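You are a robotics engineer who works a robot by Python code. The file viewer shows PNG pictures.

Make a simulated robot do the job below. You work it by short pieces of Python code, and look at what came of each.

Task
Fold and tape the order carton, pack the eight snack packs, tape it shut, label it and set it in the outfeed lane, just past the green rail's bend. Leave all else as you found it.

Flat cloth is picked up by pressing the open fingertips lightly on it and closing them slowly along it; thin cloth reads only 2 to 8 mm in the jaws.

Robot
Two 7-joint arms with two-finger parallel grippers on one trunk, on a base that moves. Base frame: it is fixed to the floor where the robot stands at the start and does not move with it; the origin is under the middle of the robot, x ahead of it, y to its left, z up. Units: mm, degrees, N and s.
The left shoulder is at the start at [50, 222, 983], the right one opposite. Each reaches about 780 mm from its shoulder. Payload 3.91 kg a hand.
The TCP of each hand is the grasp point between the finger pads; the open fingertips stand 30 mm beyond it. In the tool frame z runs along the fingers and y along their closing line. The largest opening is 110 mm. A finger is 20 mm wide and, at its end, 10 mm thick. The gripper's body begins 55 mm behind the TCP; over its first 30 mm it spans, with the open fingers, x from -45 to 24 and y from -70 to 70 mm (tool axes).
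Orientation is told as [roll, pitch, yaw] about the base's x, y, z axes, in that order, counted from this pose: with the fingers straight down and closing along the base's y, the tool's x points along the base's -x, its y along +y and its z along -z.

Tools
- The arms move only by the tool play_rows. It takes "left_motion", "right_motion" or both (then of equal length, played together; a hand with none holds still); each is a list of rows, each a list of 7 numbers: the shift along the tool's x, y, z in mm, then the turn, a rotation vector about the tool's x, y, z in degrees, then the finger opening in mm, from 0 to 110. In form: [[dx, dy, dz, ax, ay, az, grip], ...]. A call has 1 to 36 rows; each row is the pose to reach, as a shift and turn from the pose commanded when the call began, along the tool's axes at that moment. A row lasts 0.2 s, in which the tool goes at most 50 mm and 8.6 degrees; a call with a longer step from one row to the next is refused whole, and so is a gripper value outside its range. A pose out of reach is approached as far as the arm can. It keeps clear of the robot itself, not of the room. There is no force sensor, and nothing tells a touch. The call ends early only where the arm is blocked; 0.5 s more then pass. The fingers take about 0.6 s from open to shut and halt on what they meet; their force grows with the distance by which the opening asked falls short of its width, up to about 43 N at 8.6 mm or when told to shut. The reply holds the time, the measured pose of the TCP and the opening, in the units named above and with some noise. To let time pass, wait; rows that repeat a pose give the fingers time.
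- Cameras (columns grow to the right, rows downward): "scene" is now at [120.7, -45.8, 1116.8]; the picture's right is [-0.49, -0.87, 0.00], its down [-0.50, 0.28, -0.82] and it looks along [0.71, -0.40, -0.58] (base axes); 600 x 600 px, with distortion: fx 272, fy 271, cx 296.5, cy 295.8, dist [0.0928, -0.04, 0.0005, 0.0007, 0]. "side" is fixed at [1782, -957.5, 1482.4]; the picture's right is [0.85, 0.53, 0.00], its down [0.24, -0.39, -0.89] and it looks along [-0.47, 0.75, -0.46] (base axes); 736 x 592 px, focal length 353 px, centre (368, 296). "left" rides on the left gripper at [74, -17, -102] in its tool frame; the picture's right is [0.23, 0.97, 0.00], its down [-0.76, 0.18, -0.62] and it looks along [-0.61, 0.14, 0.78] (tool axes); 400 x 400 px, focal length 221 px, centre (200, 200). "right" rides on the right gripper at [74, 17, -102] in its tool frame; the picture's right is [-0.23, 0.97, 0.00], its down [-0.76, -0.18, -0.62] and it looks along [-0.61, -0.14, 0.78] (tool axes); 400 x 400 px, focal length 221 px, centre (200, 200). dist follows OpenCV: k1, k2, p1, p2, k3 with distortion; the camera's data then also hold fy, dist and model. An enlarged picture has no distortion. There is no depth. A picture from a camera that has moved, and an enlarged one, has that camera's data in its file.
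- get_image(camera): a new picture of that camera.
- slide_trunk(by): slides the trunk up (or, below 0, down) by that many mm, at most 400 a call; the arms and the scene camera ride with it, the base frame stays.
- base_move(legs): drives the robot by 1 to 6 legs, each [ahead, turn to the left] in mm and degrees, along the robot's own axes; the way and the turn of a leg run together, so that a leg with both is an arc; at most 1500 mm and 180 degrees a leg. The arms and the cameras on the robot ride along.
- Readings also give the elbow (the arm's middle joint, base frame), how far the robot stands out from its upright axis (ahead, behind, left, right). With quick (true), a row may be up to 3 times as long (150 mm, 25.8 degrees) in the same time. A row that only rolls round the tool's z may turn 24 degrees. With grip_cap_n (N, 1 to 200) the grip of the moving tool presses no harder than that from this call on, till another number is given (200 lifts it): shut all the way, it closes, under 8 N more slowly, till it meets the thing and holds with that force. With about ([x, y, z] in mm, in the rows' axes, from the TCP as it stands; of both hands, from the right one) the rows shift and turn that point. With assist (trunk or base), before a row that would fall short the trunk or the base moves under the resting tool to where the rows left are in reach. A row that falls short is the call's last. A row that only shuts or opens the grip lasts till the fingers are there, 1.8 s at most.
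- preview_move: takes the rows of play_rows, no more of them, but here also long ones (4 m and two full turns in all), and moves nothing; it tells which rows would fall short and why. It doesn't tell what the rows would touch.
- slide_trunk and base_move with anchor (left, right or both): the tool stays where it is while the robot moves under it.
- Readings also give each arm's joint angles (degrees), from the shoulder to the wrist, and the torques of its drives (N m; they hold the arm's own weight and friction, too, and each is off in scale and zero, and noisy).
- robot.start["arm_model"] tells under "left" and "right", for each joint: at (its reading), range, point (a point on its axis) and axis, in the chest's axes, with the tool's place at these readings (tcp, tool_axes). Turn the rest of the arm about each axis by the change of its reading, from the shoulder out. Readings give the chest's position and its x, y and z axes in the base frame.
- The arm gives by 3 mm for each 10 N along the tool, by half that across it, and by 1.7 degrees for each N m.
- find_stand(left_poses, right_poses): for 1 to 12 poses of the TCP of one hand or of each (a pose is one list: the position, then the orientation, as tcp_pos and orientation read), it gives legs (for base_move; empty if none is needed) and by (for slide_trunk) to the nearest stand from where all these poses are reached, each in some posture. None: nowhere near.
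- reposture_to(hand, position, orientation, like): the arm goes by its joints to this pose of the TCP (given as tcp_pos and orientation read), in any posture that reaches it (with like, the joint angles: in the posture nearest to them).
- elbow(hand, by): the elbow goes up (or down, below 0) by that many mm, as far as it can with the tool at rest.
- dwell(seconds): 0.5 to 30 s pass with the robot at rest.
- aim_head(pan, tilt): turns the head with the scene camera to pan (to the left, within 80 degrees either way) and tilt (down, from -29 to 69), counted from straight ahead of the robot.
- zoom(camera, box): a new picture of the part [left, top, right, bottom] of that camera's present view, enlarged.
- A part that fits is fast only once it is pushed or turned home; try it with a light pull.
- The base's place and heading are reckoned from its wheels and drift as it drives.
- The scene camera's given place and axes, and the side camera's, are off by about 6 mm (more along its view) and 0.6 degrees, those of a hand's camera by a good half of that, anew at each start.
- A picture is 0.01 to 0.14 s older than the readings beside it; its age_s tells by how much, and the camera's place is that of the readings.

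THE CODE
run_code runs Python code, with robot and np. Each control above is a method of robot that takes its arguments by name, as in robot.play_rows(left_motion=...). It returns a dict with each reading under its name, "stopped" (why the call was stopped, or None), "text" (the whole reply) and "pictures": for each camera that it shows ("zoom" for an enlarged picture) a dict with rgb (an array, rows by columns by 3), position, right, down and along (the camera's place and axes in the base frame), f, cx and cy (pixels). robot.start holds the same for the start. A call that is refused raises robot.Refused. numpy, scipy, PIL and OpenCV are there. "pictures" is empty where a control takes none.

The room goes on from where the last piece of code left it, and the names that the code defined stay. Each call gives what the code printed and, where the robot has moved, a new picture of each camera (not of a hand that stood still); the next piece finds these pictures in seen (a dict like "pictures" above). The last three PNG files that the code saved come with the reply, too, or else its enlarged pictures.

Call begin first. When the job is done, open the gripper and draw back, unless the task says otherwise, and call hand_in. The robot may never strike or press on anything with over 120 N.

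Request:
begin()

```text
The code runs in /workdir/runs/start0.
t: 0.0
left_tcp_pos: [500.5, 66.0, 901.5]
left_orientation: [0.0, 0.0, 0.0]
left_width: 110.2
left_joint angles: [98.7, 17.6, -82.5, 74.7, -84.5, 101.9, -121.8]
left_joint torques: [15.66, 1.43, 7.54, 0.3, -0.03, 0.07, -0.11]
left_elbow: [337.5, 295.8, 1026.3]
right_tcp_pos: [359.2, -297.2, 961.6]
right_orientation: [0.0, 0.0, 0.0]
right_width: 110.2
right_joint angles: [-15.4, 126.9, 30.8, 112.3, -53.1, 86.1, -143.9]
right_joint torques: [6.45, 7.13, 4.36, -3.2, 0.07, -0.09, -0.14]
right_elbow: [117.3, -453.1, 1158.0]
trunk travel left (down, up): [-225.0, 257.0]
robot x, y, heading: [-0.7, 0.3, 0.1]
stands out: [548.0, 293.0, 359.0, 529.0]
chest position: [0.9, -0.0, 983.2]
chest axes: [[1.0, 0.0, 0.0], [0.0, 1.0, 0.0], [0.0, 0.0, 1.0]]
head pan, tilt: [-29.5, 35.2]
at 0 s; pictures: scene, right, left, side
```

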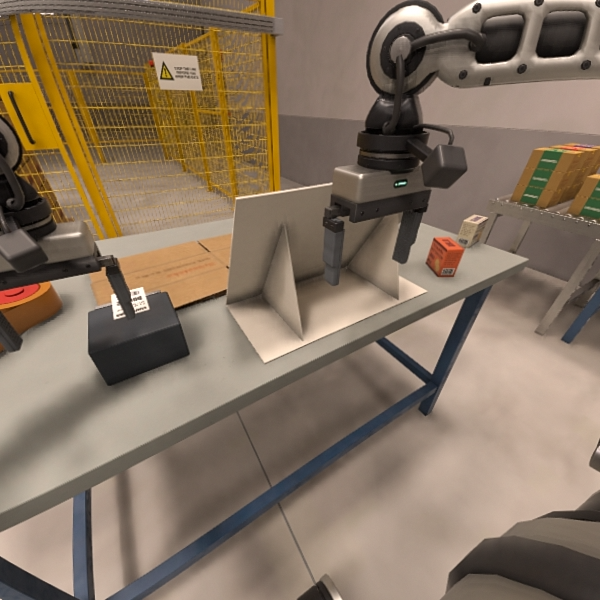

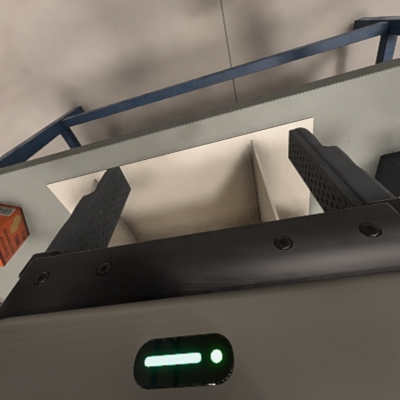

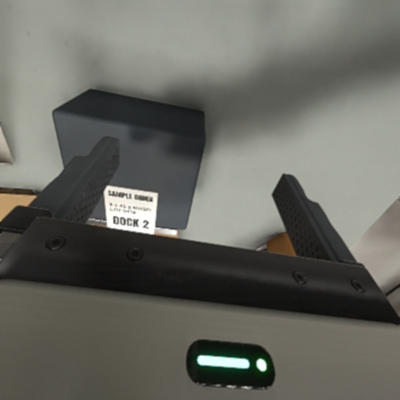

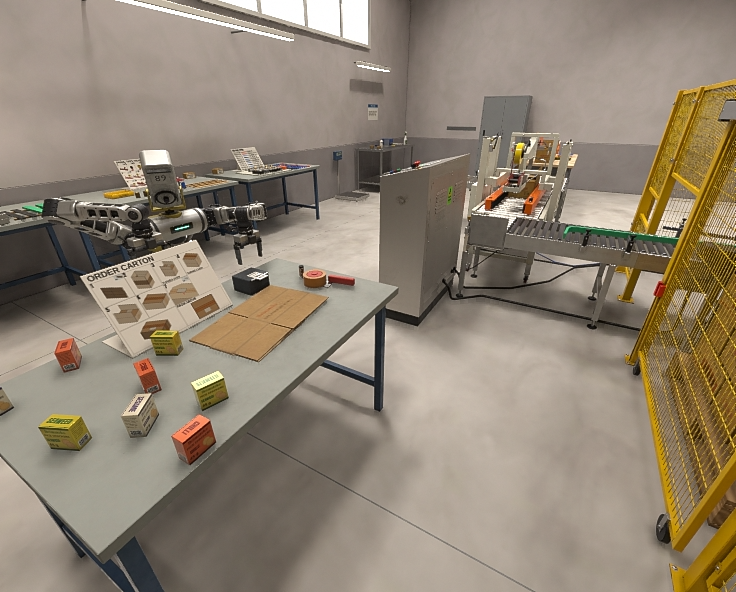

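```python
r=robot.zoom(camera="side",box=[70,230,250,370])
from PIL import Image
def save(p,name):
    Image.fromarray(p['rgb'] if isinstance(p,dict) else p).save(name)
save(r['pictures']['zoom'],'a.png')
print(r['text'])
r=robot.zoom(camera="side",box=[180,240,380,380]);save(r['pictures']['zoom'],'b.png')
r=robot.zoom(camera="side",box=[450,120,736,340]);save(r['pictures']['zoom'],'c.png')
print(robot.start.keys())
print(robot.start['arm_model'])
```

```text
4.09 times; it has an f, cx and cy of its own
dict_keys(['stopped', 'text', 't', 'left_tcp_pos', 'left_orientation', 'left_width', 'left_joint angles', 'left_joint torques', 'left_elbow', 'right_tcp_pos', 'right_orientation', 'right_width', 'right_joint angles', 'right_joint torques', 'right_elbow', 'trunk travel left (down, up)', 'robot x, y, heading', 'stands out', 'chest position', 'chest axes', 'head pan, tilt', 'pictures', 'arm_model'])
{'left': {'at': [98.69, 17.62, -82.48, 74.66, -84.55, 101.93, -121.84], 'range': [[-66.0, 170.0], [-23.0, 147.0], [-147.0, 147.0], [2.0, 144.0], [-164.0, 164.0], [-115.0, 115.0], [-172.0, 172.0]], 'point': [[50.0, 157.8, 0.0], [50.0, 222.2, 0.0], [134.1, 249.3, 12.9], [335.9, 293.4, 46.3], [400.2, 227.6, 67.2], [501.3, 64.9, 107.7], [501.3, 64.9, 52.7]], 'axis': [[0.0, -1.0, 0.0], [-0.1511, 0.0, 0.9885], [-0.9422, -0.3027, -0.144], [0.1889, -0.1248, -0.974], [-0.5162, 0.8312, -0.2066], [0.8496, 0.5275, -0.0003], [0.0003, 0.0001, 1.0]], 'slides': [False, False, False, False, False, False, False], 'tcp': [501.2, 64.8, -82.3], 'tool_axes': [[-1.0, 0.0001, 0.0003], [0.0001, 1.0, -0.0001], [-0.0003, -0.0001, -1.0]]}, 'right': {'at': [-15.41, 126.93, 30.75, 112.35, -53.11, 86.14, -143.88], 'range': [[-66.0, 170.0], [-23.0, 147.0], [-147.0, 147.0], [2.0, 144.0], [-164.0, 164.0], [-115.0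, 115.0], [-172.0, 172.0]], 'point': [[50.0, -157.8, 0.0], [50.0, -222.2, 0.0], [64.3, -293.6, 51.7], [116.2, -454.0, 175.7], [200.6, -412.2, 181.5], [358.5, -297.1, 168.4], [358.5, -297.0, 113.4]], 'axis': [[0.0, -1.0, 0.0], [-0.9641, 0.0, 0.2656], [0.1596, -0.7994, 0.5793], [-0.3104, 0.5164, 0.7981], [0.806, 0.5881, -0.067], [-0.5894, 0.8078, 0.0002], [0.0002, 0.0003, -1.0]], 'slides': [False, False, False, False, False, False, False], 'tcp': [358.5, -297.0, -21.6], 'tool_axes': [[-1.0, 0.0001, -0.0002], [0.0001, 1.0, 0.0003], [0.0002, 0.0003, -1.0]]}}
at 0 s; pictures: a.png, b.png, c.png
```

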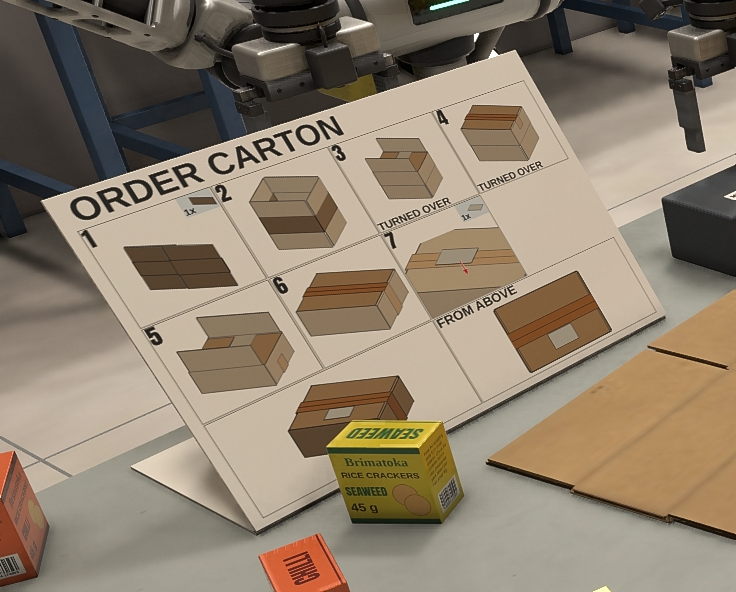

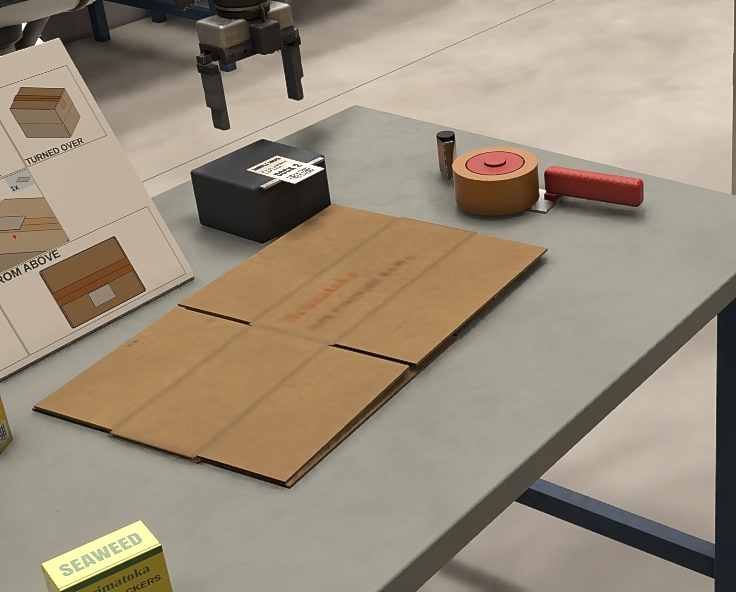

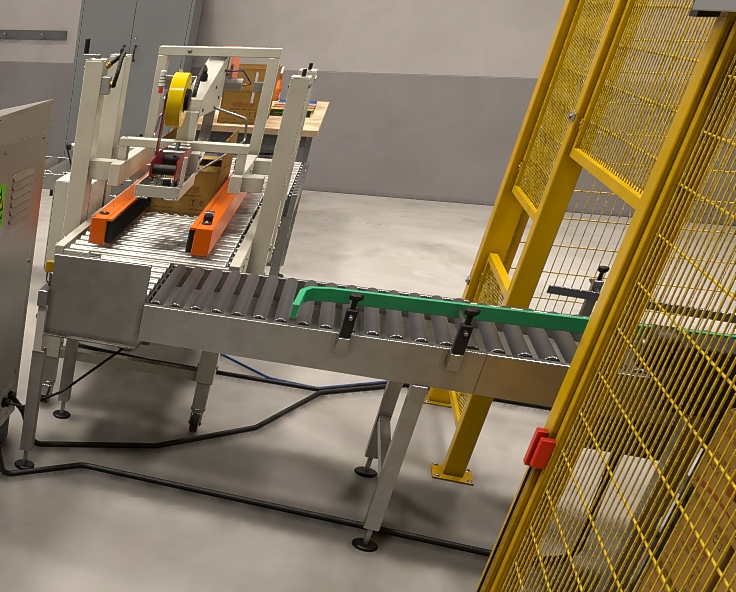

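```python
r=robot.zoom(camera="side",box=[80,260,170,332]);save(r['pictures']['zoom'],'a.png')
r=robot.zoom(camera="side",box=[140,245,230,325]);save(r['pictures']['zoom'],'b.png')
r=robot.zoom(camera="side",box=[285,250,365,300]);save(r['pictures']['zoom'],'c.png')
import time
```

```text
at 0 s; pictures: a.png, b.png, c.png
```

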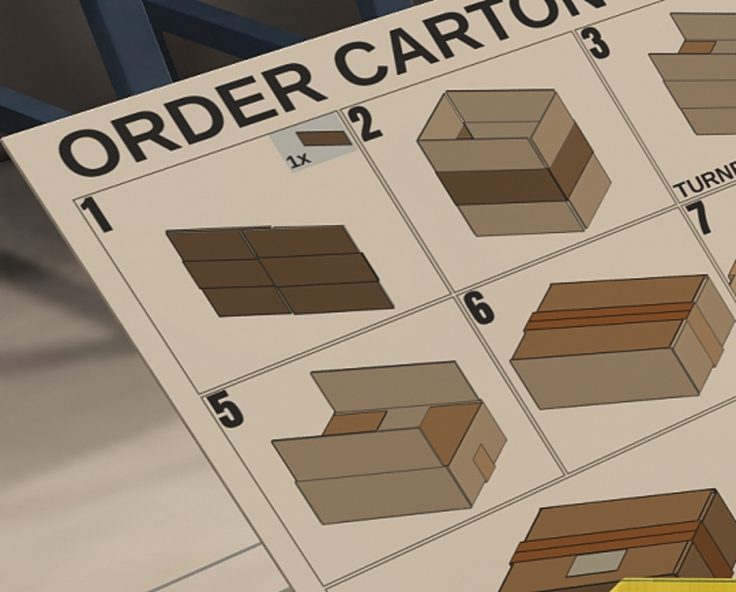

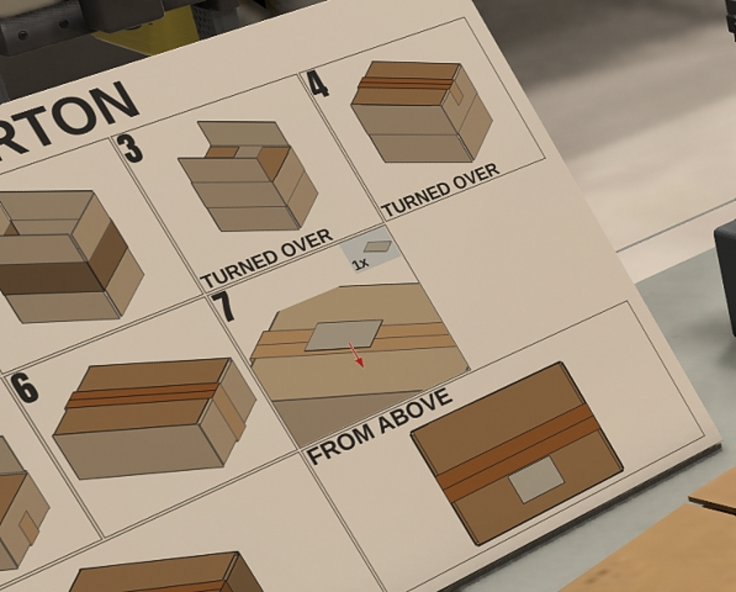

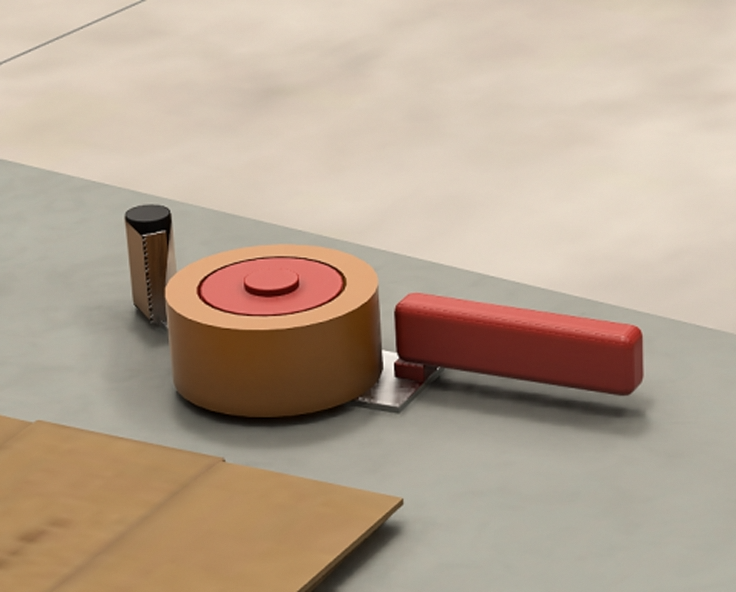

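```python
lib = r'''
import numpy as np, cv2, time
from PIL import Image, ImageDraw
from scipy.spatial.transform import Rotation as Rot
np.set_printoptions(precision=1,suppress=True,linewidth=150)
def save(p,name):
    Image.fromarray(p['rgb'] if isinstance(p,dict) else p).save(name)
def camK(p):
    return np.array([[p['f'],0,p['cx']],[0,p.get('fy',p['f']) or p['f'],p['cy']],[0,0,1.]])
def camR(p):
    return np.array([p['right'],p['down'],p['along']],float).T
def camD(p):
    d=p.get('dist')
    return np.zeros(5) if d is None else np.array(d,float)
def ray(p,uv):
    n=cv2.undistortPointsIter(np.array([[uv]],float),camK(p),camD(p),None,None,(3,100,1e-9))[0,0]
    d=camR(p)@np.array([n[0],n[1],1.]);return np.array(p['position'],float),d/np.linalg.norm(d)
def onz(p,uv,z):
    o,d=ray(p,uv);return o+d*(z-o[2])/d[2]
def onplane(p,uv,pt,n):
    o,d=ray(p,uv);n=np.array(n,float);return o+d*((np.array(pt)-o)@n)/(d@n)
def proj(p,P):
    P=np.atleast_2d(np.array(P,float))
    c=(P-np.array(p['position']))@camR(p)
    uv=cv2.projectPoints(c,np.zeros(3),np.zeros(3),camK(p),camD(p))[0][:,0]
    return uv if len(uv)>1 else uv[0]
def tri(*obs):
    A=np.zeros((3,3));b=np.zeros(3);rs=[]
    for p,uv in obs:
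        o,d=ray(p,uv);M=np.eye(3)-np.outer(d,d);A+=M;b+=M@o;rs.append((o,M))
    X=np.linalg.solve(A,b)
    return X,np.array([np.linalg.norm(M@(X-o)) for o,M in rs])
'''
open('lib.py','w').write(lib); exec(lib)
S0=robot.start['pictures']
for k,p in S0.items(): print(k,{a:b for a,b in p.items() if a!='rgb'})
r=robot.aim_head(pan=0,tilt=35); print(r['text']); print(r['pictures'].keys())
```

```text
scene {'position': array([ 120.7,  -45.8, 1116.8]), 'right': array([-0.5, -0.9,  0. ]), 'down': array([-0.5,  0.3, -0.8]), 'along': array([ 0.7, -0.4, -0.6]), 'f': 272.0, 'cx': 296.5, 'cy': 295.8, 'fy': 271.0, 'dist': array([ 0.1, -0. ,  0. ,  0. ,  0. ]), 'model': 'radial', 'age_s': 0.071}
right {'position': array([ 284.3, -279.8, 1062.4]), 'right': array([0.2, 1. , 0. ]), 'down': array([ 0.8, -0.2,  0.6]), 'along': array([ 0.6, -0.1, -0.8]), 'f': 220.8, 'cx': 200.0, 'cy': 200.0, 'age_s': 0.087}
left {'position': array([ 426.8,   48.3, 1001.7]), 'right': array([-0.2,  1. , -0. ]), 'down': array([0.8, 0.2, 0.6]), 'along': array([ 0.6,  0.1, -0.8]), 'f': 220.8, 'cx': 200.0, 'cy': 200.0, 'age_s': 0.076}
side {'position': array([1782. , -957.5, 1482.4]), 'right': array([0.8, 0.5, 0. ]), 'down': array([ 0.2, -0.4, -0.9]), 'along': array([-0.5,  0.8, -0.5]), 'f': 352.7, 'cx': 368.0, 'cy': 296.0, 'age_s': 0.07}
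t: 1.3
left_tcp_pos: [500.5, 66.0, 901.5]
left_orientation: [0.0, 0.0, 0.0]
left_width: 110.2
left_joint angles: [98.7, 17.6, -82.5, 74.7, -84.6, 101.9, -121.8]
left_joint torques: [15.76, 0.88, 7.86, 0.29, -0.01, 0.08, -0.08]
left_elbow: [337.5, 295.8, 1026.3]
right_tcp_pos: [359.2, -297.2, 961.6]
right_orientation: [0.0, 0.0, 0.0]
right_width: 110.2
right_joint angles: [-15.4, 126.9, 30.8, 112.3, -53.1, 86.1, -143.9]
right_joint torques: [6.62, 7.08, 4.24, -2.96, 0.03, -0.08, -0.11]
right_elbow: [117.3, -453.1, 1158.0]
trunk travel left (down, up): [-225.0, 257.0]
robot x, y, heading: [-0.7, 0.3, 0.1]
stands out: [548.0, 293.0, 359.0, 529.0]
chest position: [0.9, -0.0, 983.2]
chest axes: [[1.0, 0.0, 0.0], [0.0, 1.0, 0.0], [0.0, 0.0, 1.0]]
head pan, tilt: [-0.2, 34.9]
dict_keys([])
at 1 s; pictures: scene, side
```

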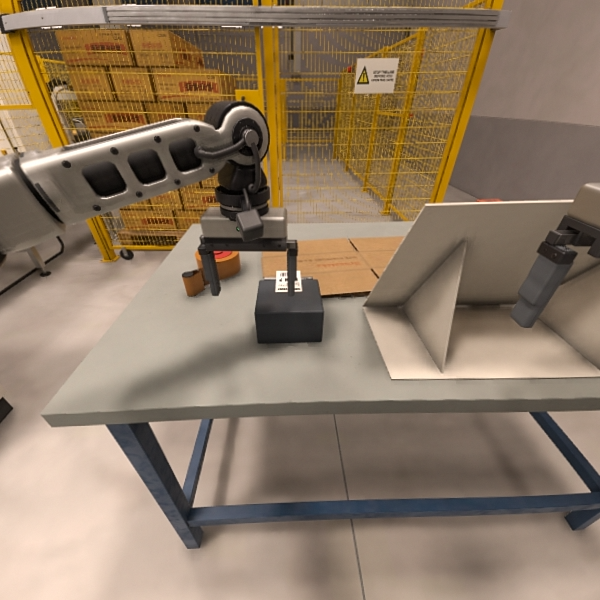

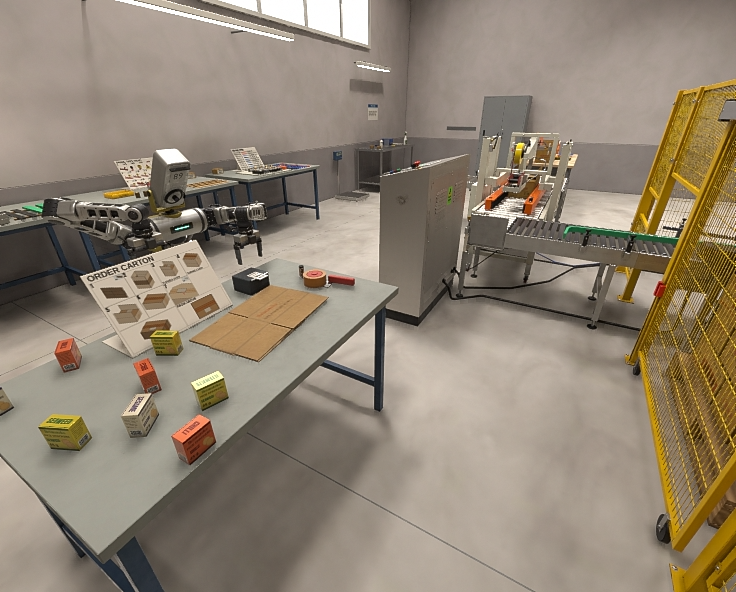

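```python
np.set_printoptions(precision=2,suppress=True,linewidth=150)
A0=dict(seen)
side=A0['side']
print(side['right'],side['down'],side['along'])
# table corners
for nm,a,b in [('back-left',(41,414),(278,259)),('front-left',(191,223),(398,287))]:
    print(nm,tri((A0['scene'],a),(side,b)))
robot.aim_head(pan=70,tilt=20);L=robot.get_image(camera='scene')['pictures']['scene'];save(L,'a.png')
robot.aim_head(pan=-75,tilt=25);Rr=robot.get_image(camera='scene')['pictures']['scene'];save(Rr,'b.png')
robot.aim_head(pan=0,tilt=35)
r=robot.zoom(camera="side",box=[0,150,150,270]);save(r['pictures']['zoom'],'c.png')
```

```text
[0.85 0.53 0.  ] [ 0.24 -0.39 -0.89] [-0.47  0.75 -0.46]
back-left (array([366.12, 354.95, 752.32]), array([1.27, 1.27]))
front-left (array([1113.49,  381.5 ,  757.71]), array([0.66, 0.66]))
at 8 s; pictures: scene, side, a.png, b.png, c.png
```

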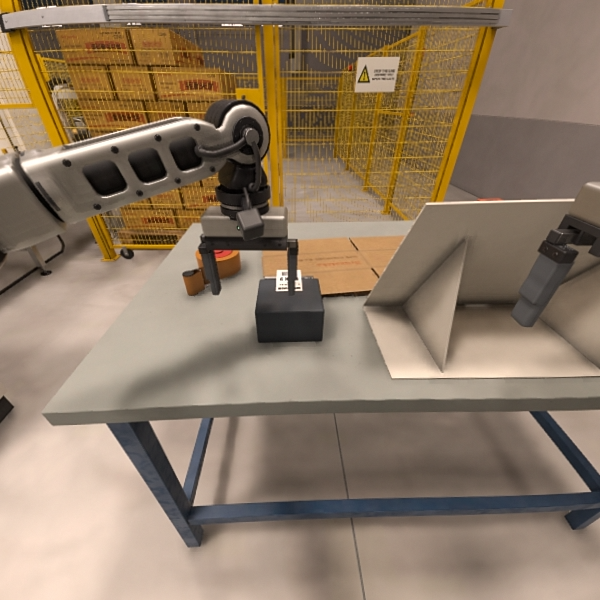

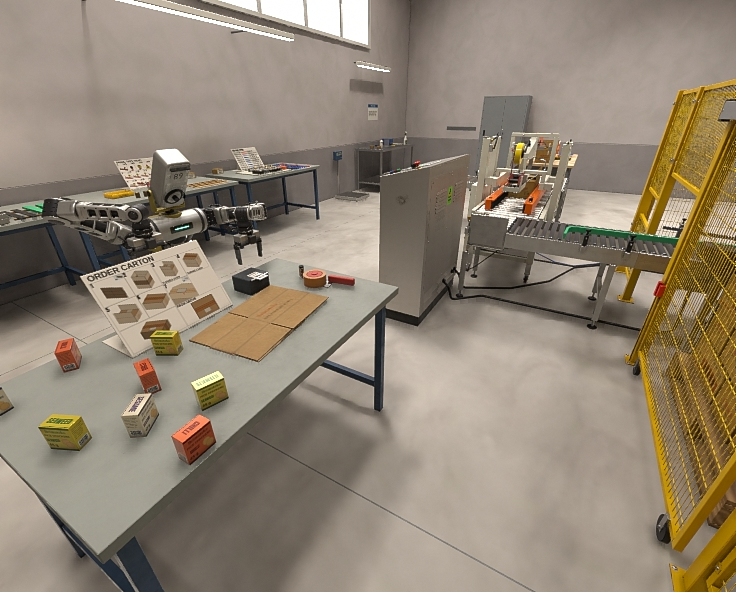

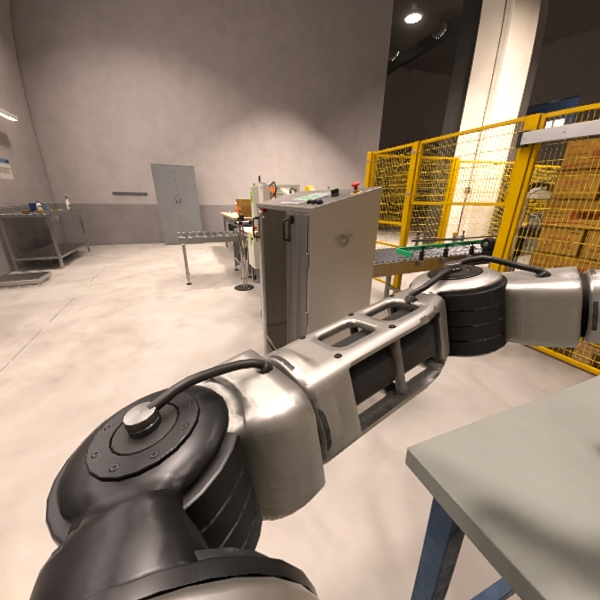

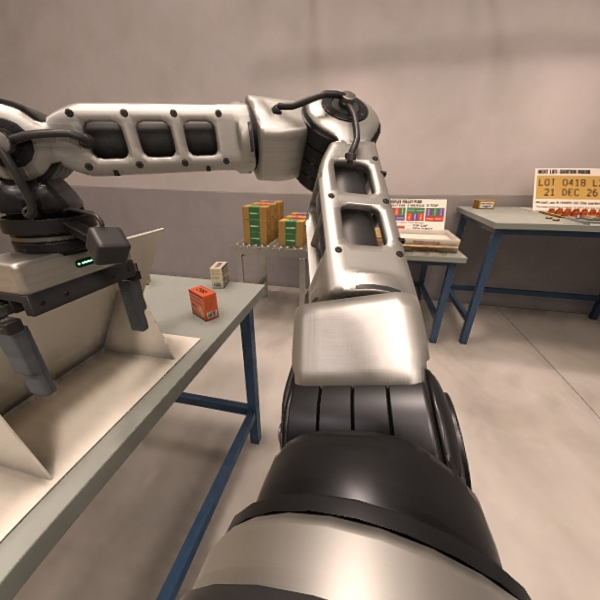

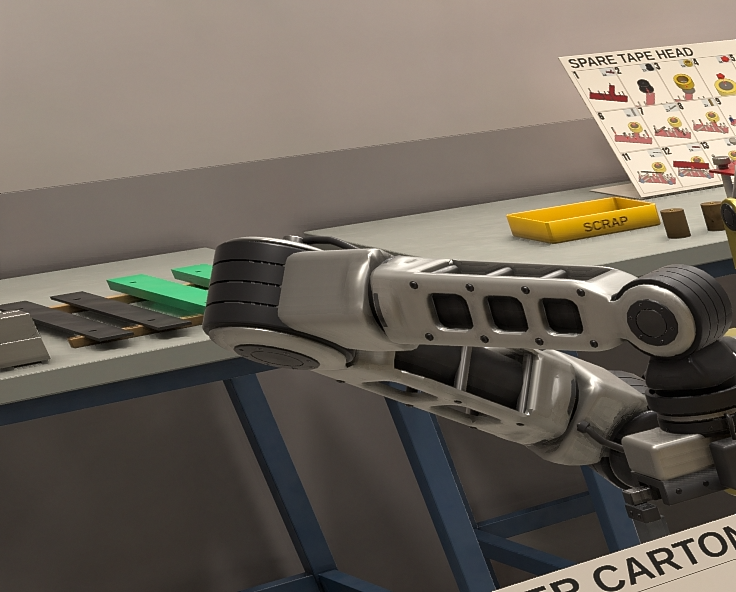

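```python
lib2=r'''
def topview(p,z,xr,yr,s=1.0,grid=100,name=None):
    # image: columns = x, rows = -y
    xs=np.arange(xr[0],xr[1],1/s);ys=np.arange(yr[1],yr[0],-1/s)
    X,Y=np.meshgrid(xs,ys);P=np.stack([X,Y,np.full_like(X,z)],-1).reshape(-1,3)
    c=(P-np.array(p['position']))@camR(p)
    n=c[:,:2]/np.maximum(c[:,2:],1e-3);r2=(n**2).sum(1);k1,k2,p1,p2,k3=camD(p)
    f=1+k1*r2+k2*r2**2+k3*r2**3
    xd=n[:,0]*f+2*p1*n[:,0]*n[:,1]+p2*(r2+2*n[:,0]**2);yd=n[:,1]*f+p1*(r2+2*n[:,1]**2)+2*p2*n[:,0]*n[:,1]
    K=camK(p);u=xd*K[0,0]+K[0,2];v=yd*K[1,1]+K[1,2]
    bad=(c[:,2]<1)|(r2>3)
    u[bad]=-10
    im=cv2.remap(p['rgb'],u.reshape(X.shape).astype('f4'),v.reshape(X.shape).astype('f4'),cv2.INTER_CUBIC)
    im=Image.fromarray(im);d=ImageDraw.Draw(im,'RGBA')
    if grid:
        for x in range(int(np.ceil(xr[0]/grid)*grid),int(xr[1]),grid):
            d.line([((x-xr[0])*s,0),((x-xr[0])*s,im.size[1])],fill=(0,255,255,70));d.text(((x-xr[0])*s+2,2),str(x),fill=(255,255,0))
        for y in range(int(np.ceil(yr[0]/grid)*grid),int(yr[1]),grid):
            d.line([(0,(yr[1]-y)*s),(im.size[0],(yr[1]-y)*s)],fill=(0,255,255,70));d.text((2,(yr[1]-y)*s+2),str(y),fill=(255,255,0))
    if name: im.save(name)
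    return im
'''
open('lib.py','a').write(lib2); exec(lib2)
topview(side,755,(200,1300),(-1300,500),0.6,name='a.png')
topview(side,0,(-1000,3500),(-1500,3500),0.2,grid=500,name='b.png')
for nm,uv in [('cab1',(418,326)),('cab2',(384,318)),('cab3',(456,282)),('fence1',(632,364)),('fence2',(664,542)),('conv leg',(592,327)),('conv leg',(592,298)),('conv leg',(459,298)),('tleg',(378,411))]:
    print(nm,onz(side,uv,0))
print(onz(side,(105,561),755))
```

```text
cab1 [ 873.25 1241.13    0.  ]
cab2 [ 586.84 1205.84    0.  ]
cab3 [ 849.41 2182.25    0.  ]
fence1 [2280.85 1562.87    0.  ]
fence2 [2348.39  312.19    0.  ]
conv leg [2031.83 1946.34    0.  ]
conv leg [2007.22 2503.89    0.  ]
conv leg [ 988.24 1868.56    0.  ]
tleg [1058.28  309.18   -0.  ]
[1188.83 -915.54  755.  ]
at 8 s; pictures: a.png, b.png
```

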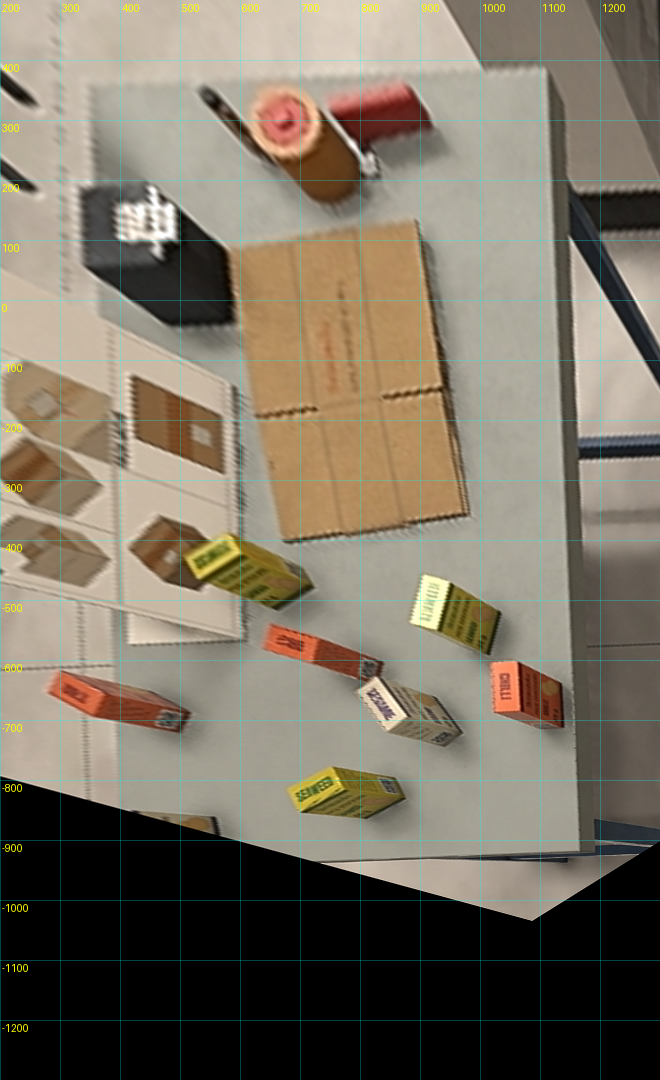

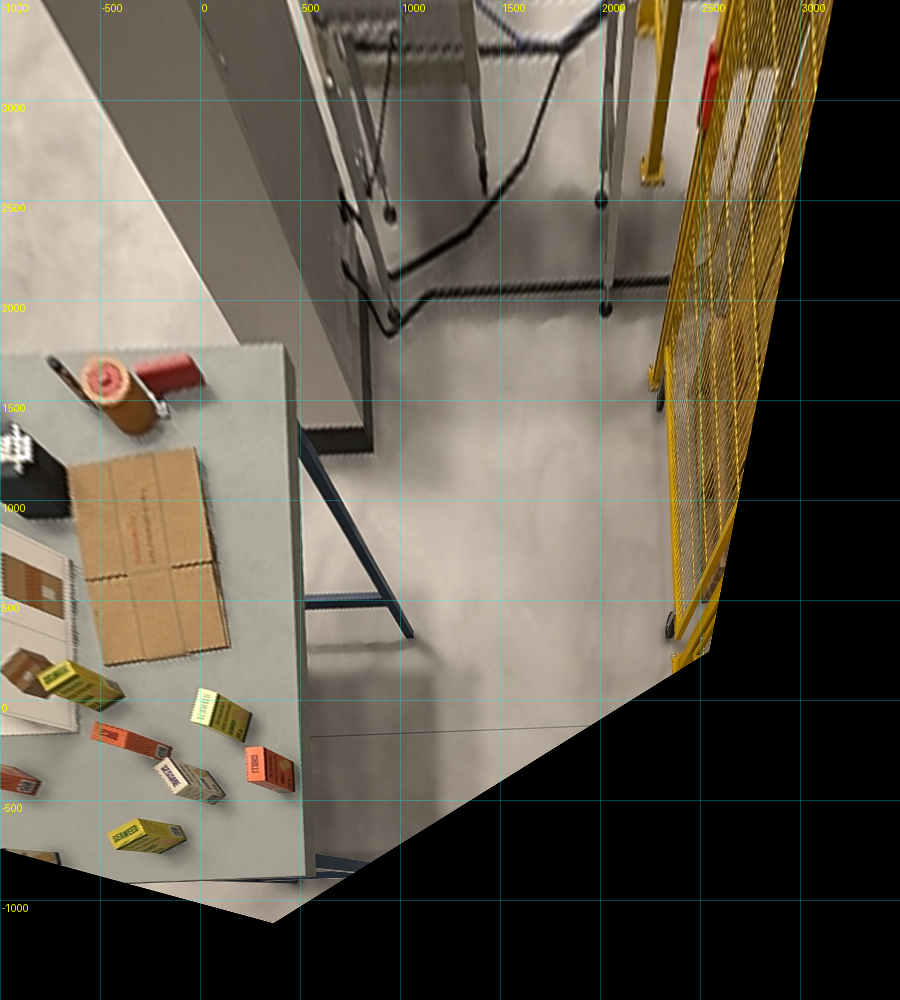

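```python
lib3=r'''
from scipy.spatial.transform import Slerp
R0=np.diag([-1.,1,-1])
def ori2R(o): return Rot.from_euler('xyz',o,degrees=True).as_matrix()@R0
def R2ori(R): return Rot.from_matrix(R@R0.T).as_euler('xyz',degrees=True)
def T(p,R=None):
    M=np.eye(4);M[:3,3]=p
    if R is not None: M[:3,:3]=R
    return M
def rv(axis,deg):
    a=np.array(axis,float);return Rot.from_rotvec(a/np.linalg.norm(a)*np.radians(deg)).as_matrix()
def Rx(d): return rv([1,0,0],d)
def Ry(d): return rv([0,1,0],d)
def Rz(d): return rv([0,0,1],d)
inv=np.linalg.inv
def unit(v):
    v=np.array(v,float);return v/np.linalg.norm(v)
def Rzy(z,y):
    z=unit(z);y=np.array(y,float);y=unit(y-z*(y@z));return np.array([np.cross(y,z),y,z]).T
def Rzx(z,x):
    z=unit(z);x=np.array(x,float);x=unit(x-z*(x@z));return np.array([x,np.cross(z,x),z]).T
def app(M,p):
    p=np.array(p,float);return p@M[:3,:3].T+M[:3,3]
class ST: pass
if 'G' not in globals():
    G=ST();G.W=np.eye(4);G.r=dict(robot.start);G.cmd={};G.grip={'left':110,'right':110};G.log=[]
# G.W: pose of work frame in base frame. G.cmd in base frame
def measB(h): return T(G.r[h+'_tcp_pos'],ori2R(G.r[h+'_orientation']))
def meas(h): return inv(G.W)@measB(h)
def cmd(h): return inv(G.W)@G.cmd[h]
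def chest(): return inv(G.W)@T(G.r['chest position'],np.array(G.r['chest axes']).T)
def upd(r,sync=()):
    for k,v in r.items():
        if k not in('pictures',): G.r[k]=v
    for h in sync: G.cmd[h]=measB(h)
    if r.get('stopped'): print('STOPPED:',r['stopped'])
    return r
def sync(*hs):
    for h in hs or ('left','right'): G.cmd[h]=measB(h)
def toW(p):
    q=dict(p);Wi=inv(G.W)
    q['position']=app(Wi,p['position'])
    for k in('right','down','along'): q[k]=Wi[:3,:3]@np.array(p[k])
    return q
def pic(cam,name=None):
    p=toW(robot.get_image(camera=cam)['pictures'][cam])
    if name: save(p,name)
    return p
def zoom(cam,box,name=None):
    p=toW(robot.zoom(camera=cam,box=[int(b) for b in box])['pictures']['zoom'])
    if name: save(p,name)
    return p
def st():
    for h in('left','right'):
        M=meas(h);C=cmd(h)
        print(h,'pos',M[:3,3].round(1),'z',M[:3,2].round(2),'y',M[:3,1].round(2),'w',G.r[h+'_width'],'err',(M[:3,3]-C[:3,3]).round(1),'aerr',np.degrees(Rot.from_matrix(M[:3,:3]@C[:3,:3].T).as_rotvec()).round(1),'q',np.array(G.r[h+'_joint angles']).round(0))
    c=chest();print('chest',c[:3,3].round(1),'hd %.1f'%np.degrees(np.arctan2(c[1,0],c[0,0])),'t',G.r['t'])
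def interp(A,B,s):
    r=Rot.from_matrix(A[:3,:3].T@B[:3,:3]).as_rotvec()
    return T(A[:3,3]*(1-s)+B[:3,3]*s,A[:3,:3]@Rot.from_rotvec(r*s).as_matrix())
def dist(A,B):
    return np.linalg.norm(A[:3,3]-B[:3,3]),np.degrees(Rot.from_matrix(A[:3,:3].T@B[:3,:3]).magnitude())
def play(L=None,R=None,gl=None,gr=None,**kw):
    # L,R: lists of poses (work frame), one per row; gl,gr: scalar or list
    seq={'left':L,'right':R};gs={'left':gl,'right':gr}
    n=len(L) if L is not None else len(R)
    i=0
    while i<n:
        j=min(n,i+36);a={}
        for h in seq:
            if seq[h] is None: continue
            C=inv(cmd(h));rows=[]
            for k in range(i,j):
                D=C@seq[h][k];g=gs[h]
                g=G.grip[h] if g is None else (g if np.isscalar(g) else g[k])
                rows.append([float(x) for x in list(D[:3,3])+list(np.degrees(Rot.from_matrix(D[:3,:3]).as_rotvec()))+[g]])
            a[h+'_motion']=rows
        r=robot.play_rows(**a,**kw);upd(r);G.last=r
        for h in seq:
            if seq[h] is None: continue
            G.grip[h]=a[h+'_motion'][-1][6]
            G.cmd[h]=G.W@seq[h][j-1]
        short=('short' in r['text'])
        if r.get('stopped') or short:
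            print([l for l in r['text'].split('\n') if not any(l.startswith(s) for s in('left_','right_','t:','trunk tr','robot x','stands','chest','head'))])
            for h in seq:
                if seq[h] is not None: sync(h)
            return False
        i=j
    return True
def go(L=None,R=None,v=30,w=6,gl=None,gr=None,hold=0,**kw):
    # waypoints (single pose or list); v mm per row, w deg per row
    f=lambda x: None if x is None else ([x] if isinstance(x,np.ndarray) and x.ndim==2 else list(x))
    wp={'left':f(L),'right':f(R)};hs=[h for h in wp if wp[h] is not None]
    cur={h:cmd(h) for h in hs};out={h:[] for h in hs}
    for k in range(len(wp[hs[0]])):
        n=1
        for h in hs:
            d,a=dist(cur[h],wp[h][k]);n=max(n,int(np.ceil(d/v-1e-6)),int(np.ceil(a/w-1e-6)))
        for h in hs:
            out[h]+=[interp(cur[h],wp[h][k],(i+1)/n) for i in range(n)];cur[h]=wp[h][k]
    for h in hs: out[h]+=[out[h][-1]]*hold
    return play(out.get('left'),out.get('right'),gl,gr,**kw)
def mv(h,P,g=None,**kw):
    return go(L=P,gl=g,**kw) if h=='left' else go(R=P,gr=g,**kw)
def sh(M,d):
    N=M.copy();N[:3,3]+=np.array(d,float);return N
def rot_about(M,p,R):
    return T(p)@T([0,0,0],R)@T(-np.array(p,float))@M
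def rel(h,d,**kw): return mv(h,sh(cmd(h),d),**kw)
def grip(h,g,cap=None,n=1):
    kw={} if cap is None else {'grip_cap_n':cap}
    P=[cmd(h)]*n
    ok=play(L=P,gl=g,**kw) if h=='left' else play(R=P,gr=g,**kw)
    return G.r[h+'_width']
def trunk(by,**kw): return upd(robot.slide_trunk(by=float(by),**kw),('left','right'))
def base(legs,**kw): return upd(robot.base_move(legs=[[float(a),float(b)] for a,b in legs],**kw),('left','right'))
def head(p,t): return upd(robot.aim_head(pan=float(p),tilt=float(t)))
def dwell(s): return upd(robot.dwell(seconds=s))
def repo(h,P,like=None):
    B=G.W@P;kw={} if like is None else {'like':[float(x) for x in like]}
    r=robot.reposture_to(hand=h,position=[float(x) for x in B[:3,3]],orientation=[float(x) for x in R2ori(B[:3,:3])],**kw)
    return upd(r,(h,))
# arm model
AM=robot.start['arm_model']
def fk(h,q,full=False):
    m=AM[h];M=np.eye(4);pts=[];axs=[]
    for i in range(7):
        p=np.array(m['point'][i]);a=unit(m['axis'][i])
        pts.append(app(M,p));axs.append(M[:3,:3]@a)
        Rr=Rot.from_rotvec(a*np.radians(q[i]-m['at'][i])).as_matrix()
        M=M@T(p-Rr@p,Rr)
    Rt=Rot.from_matrix(np.array(m['tool_axes']).T).as_matrix()
    E=M@T(m['tcp'],Rt)
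    return (E,np.array(pts),np.array(axs)) if full else E
def ik(h,P,q0,C=None,it=60,center=0.0):
    C=chest() if C is None else C
    Pc=inv(C)@P;q=np.array(q0,float);rg=np.array(AM[h]['range']);mid=rg.mean(1);hw=(rg[:,1]-rg[:,0])/2
    for k in range(it):
        E,pts,axs=fk(h,q,True)
        e=np.r_[(Pc[:3,3]-E[:3,3])/300,Rot.from_matrix(Pc[:3,:3]@E[:3,:3].T).as_rotvec()]
        if np.linalg.norm(e)<1e-4 and (center==0 or k>25): break
        J=np.vstack([np.cross(axs,E[:3,3]-pts).T/300,axs.T])
        u=(q-mid)/hw;wt=1/(1+20*np.abs(u)**12)
        Jw=J*wt;Ji=(wt[:,None])*(Jw.T@inv(Jw@Jw.T+1e-4*np.eye(6)))
        dq=Ji@e
        if center and k<it-8: dq+=(np.eye(7)-np.linalg.pinv(J)@J)@(-center*u**5)
        s=np.abs(dq).max()
        if s>0.3: dq*=0.3/s
        q=np.clip(q+np.degrees(dq),rg[:,0],rg[:,1])
    d,a=dist(fk(h,q),Pc)
    return q,d,a
def margin(h,q):
    rg=np.array(AM[h]['range']);return np.minimum(q-rg[:,0],rg[:,1]-q).min()
def elb(h,q,C=None):
    C=chest() if C is None else C
    return app(C,fk(h,q,True)[1][3])
def iks(h,P,C=None,n=20,seed=0):
    rg=np.array(AM[h]['range']);rs=np.random.RandomState(seed);out=[]
    for i in range(n):
        q,d,a=ik(h,P,rs.uniform(rg[:,0],rg[:,1]),C,center=0.3)
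        if d<1.5 and a<0.7 and not any(np.abs(q-o).max()<15 for o in out): out.append(q)
    out.sort(key=lambda q:-margin(h,q));return out
def qn(h): return np.array(G.r[h+'_joint angles'])
'''
open('lib.py','a').write(lib3); exec(lib3)
sync()
r=trunk(200); st()
for h in('left','right'): print(dist(chest()@fk(h,qn(h)),meas(h)))
for h,s in(('left',1),('right',-1)):
    for yaw in (0,90,-90,180):
        P=T([350,s*200,1080],ori2R([0,0,yaw]))
        print(h,yaw)
        for q in iks(h,P,n=12)[:3]: print('   ',q.round(0),margin(h,q).round(0),elb(h,q).round(0))
```

```text
left pos [ 502.2   65.2 1100. ] z [ 0.  0. -1.] y [0. 1. 0.] w 110.2 err [0. 0. 0.] aerr [0. 0. 0.] q [  99.   18.  -82.   74.  -85.  102. -122.]
right pos [ 357.8 -297.3 1161.5] z [ 0.  0. -1.] y [0. 1. 0.] w 110.2 err [0. 0. 0.] aerr [0. 0. 0.] q [ -15.  127.   31.  112.  -53.   86. -144.]
chest [   1.3    0.5 1181.1] hd 0.0 t 10.8
(np.float64(1.0182642457190754), np.float64(0.07442573682886229))
(np.float64(2.217833761705914), np.float64(0.059787183560444844))
left 0
    [ 116.   56. -101.  124.  -72.   91. -113.] 20.0 [ 219.  457. 1258.]
    [104.  56. -88. 123. 105. -97.  69.] 18.0 [ 228.  458. 1227.]
    [ -37.  133.   47.  124.  -61.   73. -121.] 14.0 [ 192.  430. 1343.]
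left 90
    [107.  56. -90. 124. -75.  96. -22.] 19.0 [ 226.  458. 1234.]
    [111.  56. -95. 124. 107. -94. 158.] 14.0 [ 223.  458. 1246.]
left -90
    [106.  56. -90. 123. 105. -96. -22.] 19.0 [ 227.  458. 1233.]
    [ 122.   55. -108.  123.  -70.   87.  155.] 17.0 [ 213.  454. 1277.]
    [-40. 132.  50. 123. 117. -75. -30.] 15.0 [ 195.  435. 1334.]
left 180
    [ 118.   55. -103.  124.  -71.   90.   66.] 20.0 [ 217.  456. 1265.]
    [ 105.   56.  -88.  123.  105.  -97. -111.] 18.0 [ 228.  458. 1229.]
    [ -38.  133.   48.  124.  118.  -74. -121.] 14.0 [ 193.  431. 1341.]
right 0
    [ 116.   56. -100.  124.  -72.   91. -113.] 20.0 [ 218. -457. 1257.]
    [104.  56. -87. 124. 105. -98.  68.] 17.0 [ 228. -458. 1227.]
    [ -37.  133.   47.  124.  -61.   73. -121.] 14.0 [ 191. -430. 1343.]
right 90
    [106.  56. -90. 124. 105. -96. -22.] 19.0 [ 226. -458. 1232.]
    [ 122.   55. -108.  124.  -70.   87.  155.] 17.0 [ 213. -454. 1276.]
    [-40. 131.  51. 124. 117. -76. -30.] 16.0 [ 194. -435. 1333.]
right -90
    [107.  56. -90. 124. -75.  96. -22.] 19.0 [ 226. -458. 1234.]
    [111.  56. -95. 124. 107. -94. 157.] 15.0 [ 222. -458. 1245.]
right 180
    [ 118.   55. -103.  124.  -71.   90.   66.] 20.0 [ 216. -456. 1264.]
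    [ 105.   56.  -88.  124.  105.  -97. -112.] 18.0 [ 227. -458. 1229.]
    [ -38.  133.   48.  124.  118.  -74. -121.] 14.0 [ 192. -431. 1341.]
at 11 s; pictures: scene, right, left, side
```

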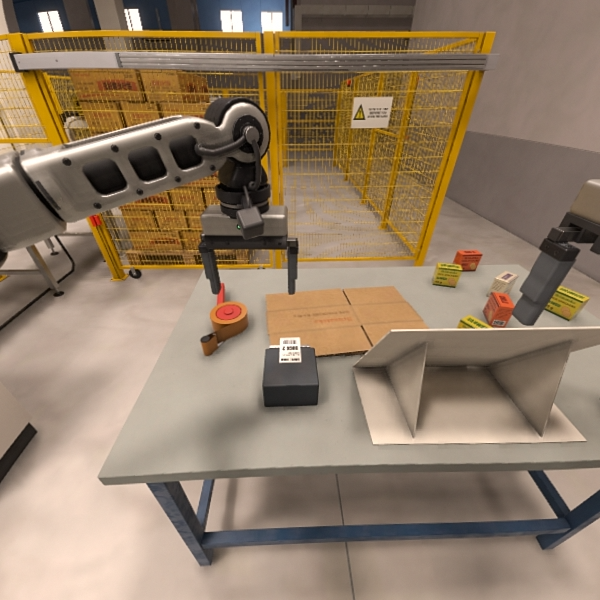

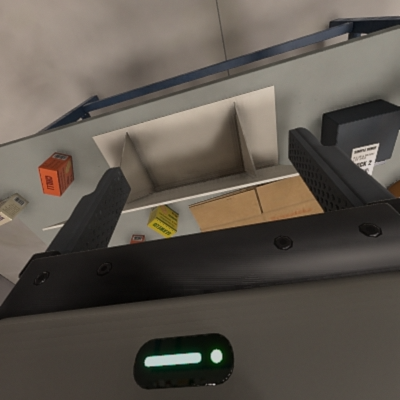

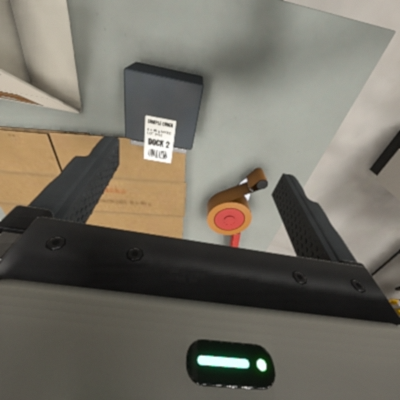

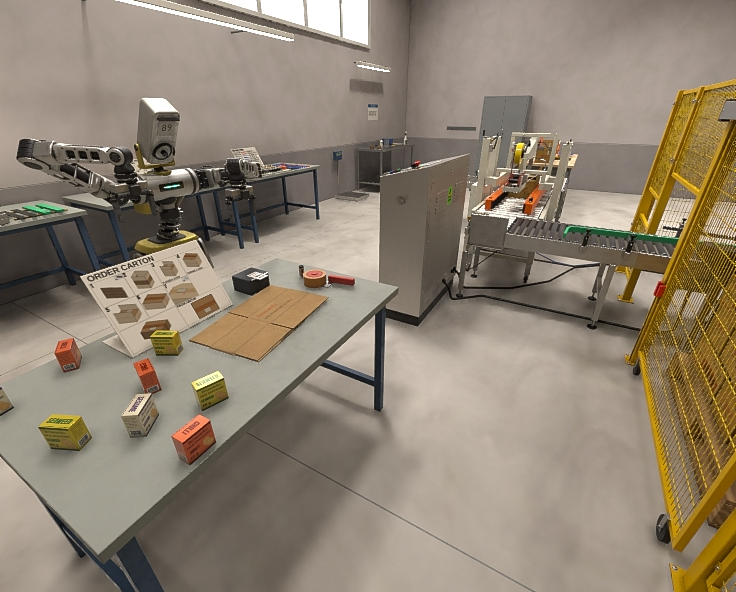

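```python
A1={k:toW(v) for k,v in seen.items()}
Zg=zoom('scene',[175,270,275,370],'a.png')
Zp=zoom('scene',[240,315,340,415],'b.png')
Zgl=zoom('left',[190,150,290,250],'c.png')
Zgs=zoom('side',[285,250,365,300])
```

```text
at 11 s; pictures: a.png, b.png, c.png
```

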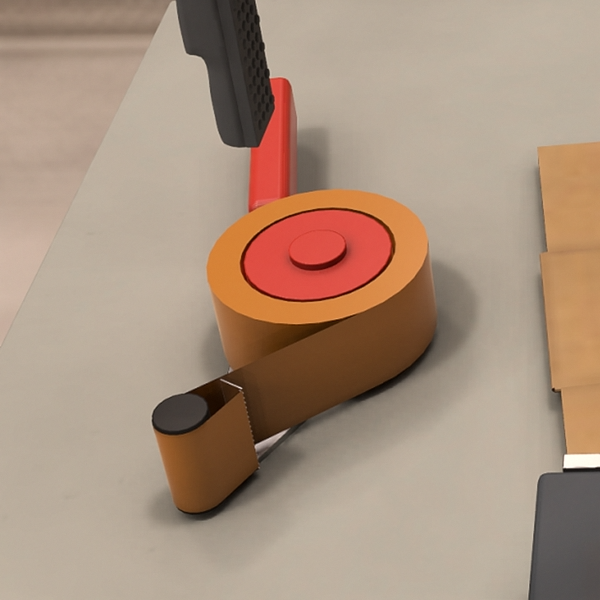

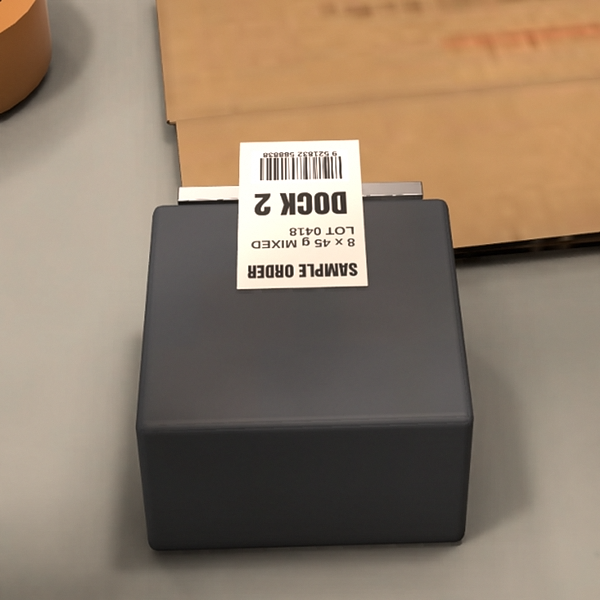

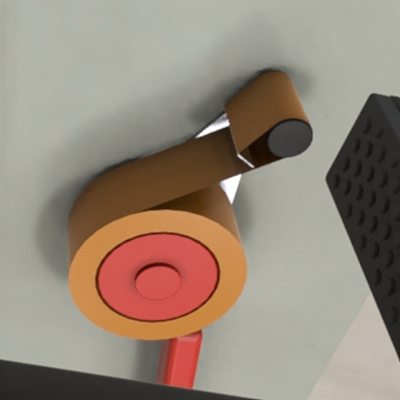

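```python
for nm,a,b,c in [('roller',(180,412),(290,138),(148,213)),('hub',(318,247),(158,283),(271,280)),('blade tip',(242,389),(237,153),(143,235)),('blade root',(221,379),(253,167),(165,231))]:
    print(nm,tri((Zg,a),(Zgl,b),(Zgs,c)), tri((Zg,a),(Zgl,b))[0])
print('handle end',tri((Zg,(275,79)),(Zgs,(635,329))))
print('handle start',tri((Zg,(263,205)),(Zgs,(403,296)),(Zgl,(189,337))))
Zls=zoom('side',[225,260,285,300],'a.png')
Zll=zoom('left',[110,80,210,180],'b.png')
topview(Zg,806,(560,940),(130,350),2.5,grid=50,name='c.png')
```

```text
roller (array([652.36, 235.27, 815.08]), array([1.57, 3.19, 2.25])) [661.84 241.5  804.37]
hub (array([767.14, 198.82, 816.45]), array([1.91, 3.81, 2.21])) [786.77 206.75 799.11]
blade tip (array([668.62, 212.43, 813.8 ]), array([1.85, 3.13, 1.86])) [680.11 218.77 800.91]
blade root (array([674.8 , 223.39, 814.06]), array([1.8 , 3.69, 2.45])) [686.92 230.46 801.01]
handle end (array([943.27, 263.19, 802.8 ]), array([2.59, 2.59]))
handle start (array([819.32, 239.22, 804.2 ]), array([2.72, 1.72, 3.94]))
at 11 s; pictures: a.png, b.png, c.png
```

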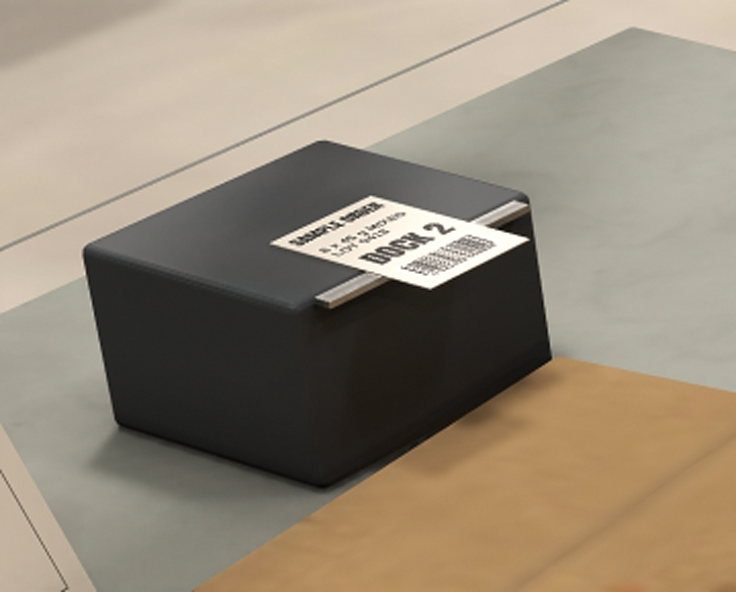

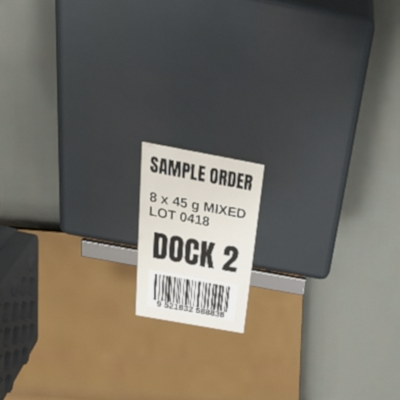

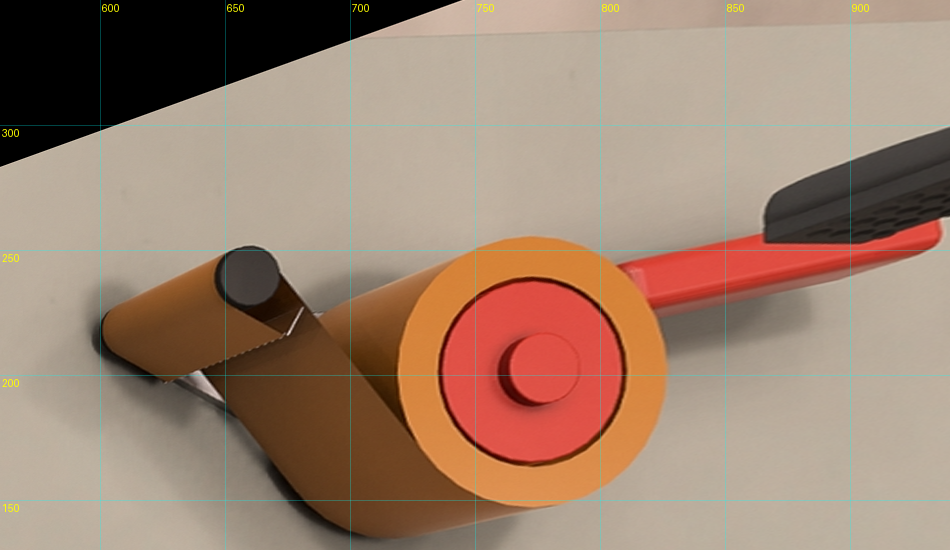

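```python
print('board top',tri((A0['scene'],(428,204)),(side,(196,243))))
for uv in [(255,443),(435,343),(464,343),(305,305),(445,300)]: print(onz(Rr,uv,0))
G.gun0=dict(roller=[658,239,806],hub=[777,203,808],hend=[940,261,800])
go(L=T([420,200,1130],ori2R([0,0,0])),R=T([400,-250,1150],ori2R([0,0,0])))
head(-40,55)
st()
```

```text
board top (array([ 468.56, -162.26, 1015.45]), array([3.92, 3.92]))
[ 468.35 -871.91    0.  ]
[ -452.35 -1929.94     0.  ]
[ -642.79 -1985.65     0.  ]
[  568.6  -2265.25     0.  ]
[ -664.09 -2709.07     0.  ]
left pos [ 419.4  200.1 1130.3] z [ 0.  0. -1.] y [0. 1. 0.] w 110.2 err [-0.6  0.1  0.3] aerr [0. 0. 0.] q [ 107.   47.  -85.  103.  -75.  104. -122.]
right pos [ 400.7 -249.8 1149.6] z [ 0.  0. -1.] y [0. 1. 0.] w 110.2 err [ 0.7  0.2 -0.4] aerr [0. 0. 0.] q [ -28.  136.   39.  106.  -52.   81. -140.]
chest [   0.8    0.2 1183. ] hd 0.0 t 13.8
at 14 s; pictures: scene, right, left, side
```

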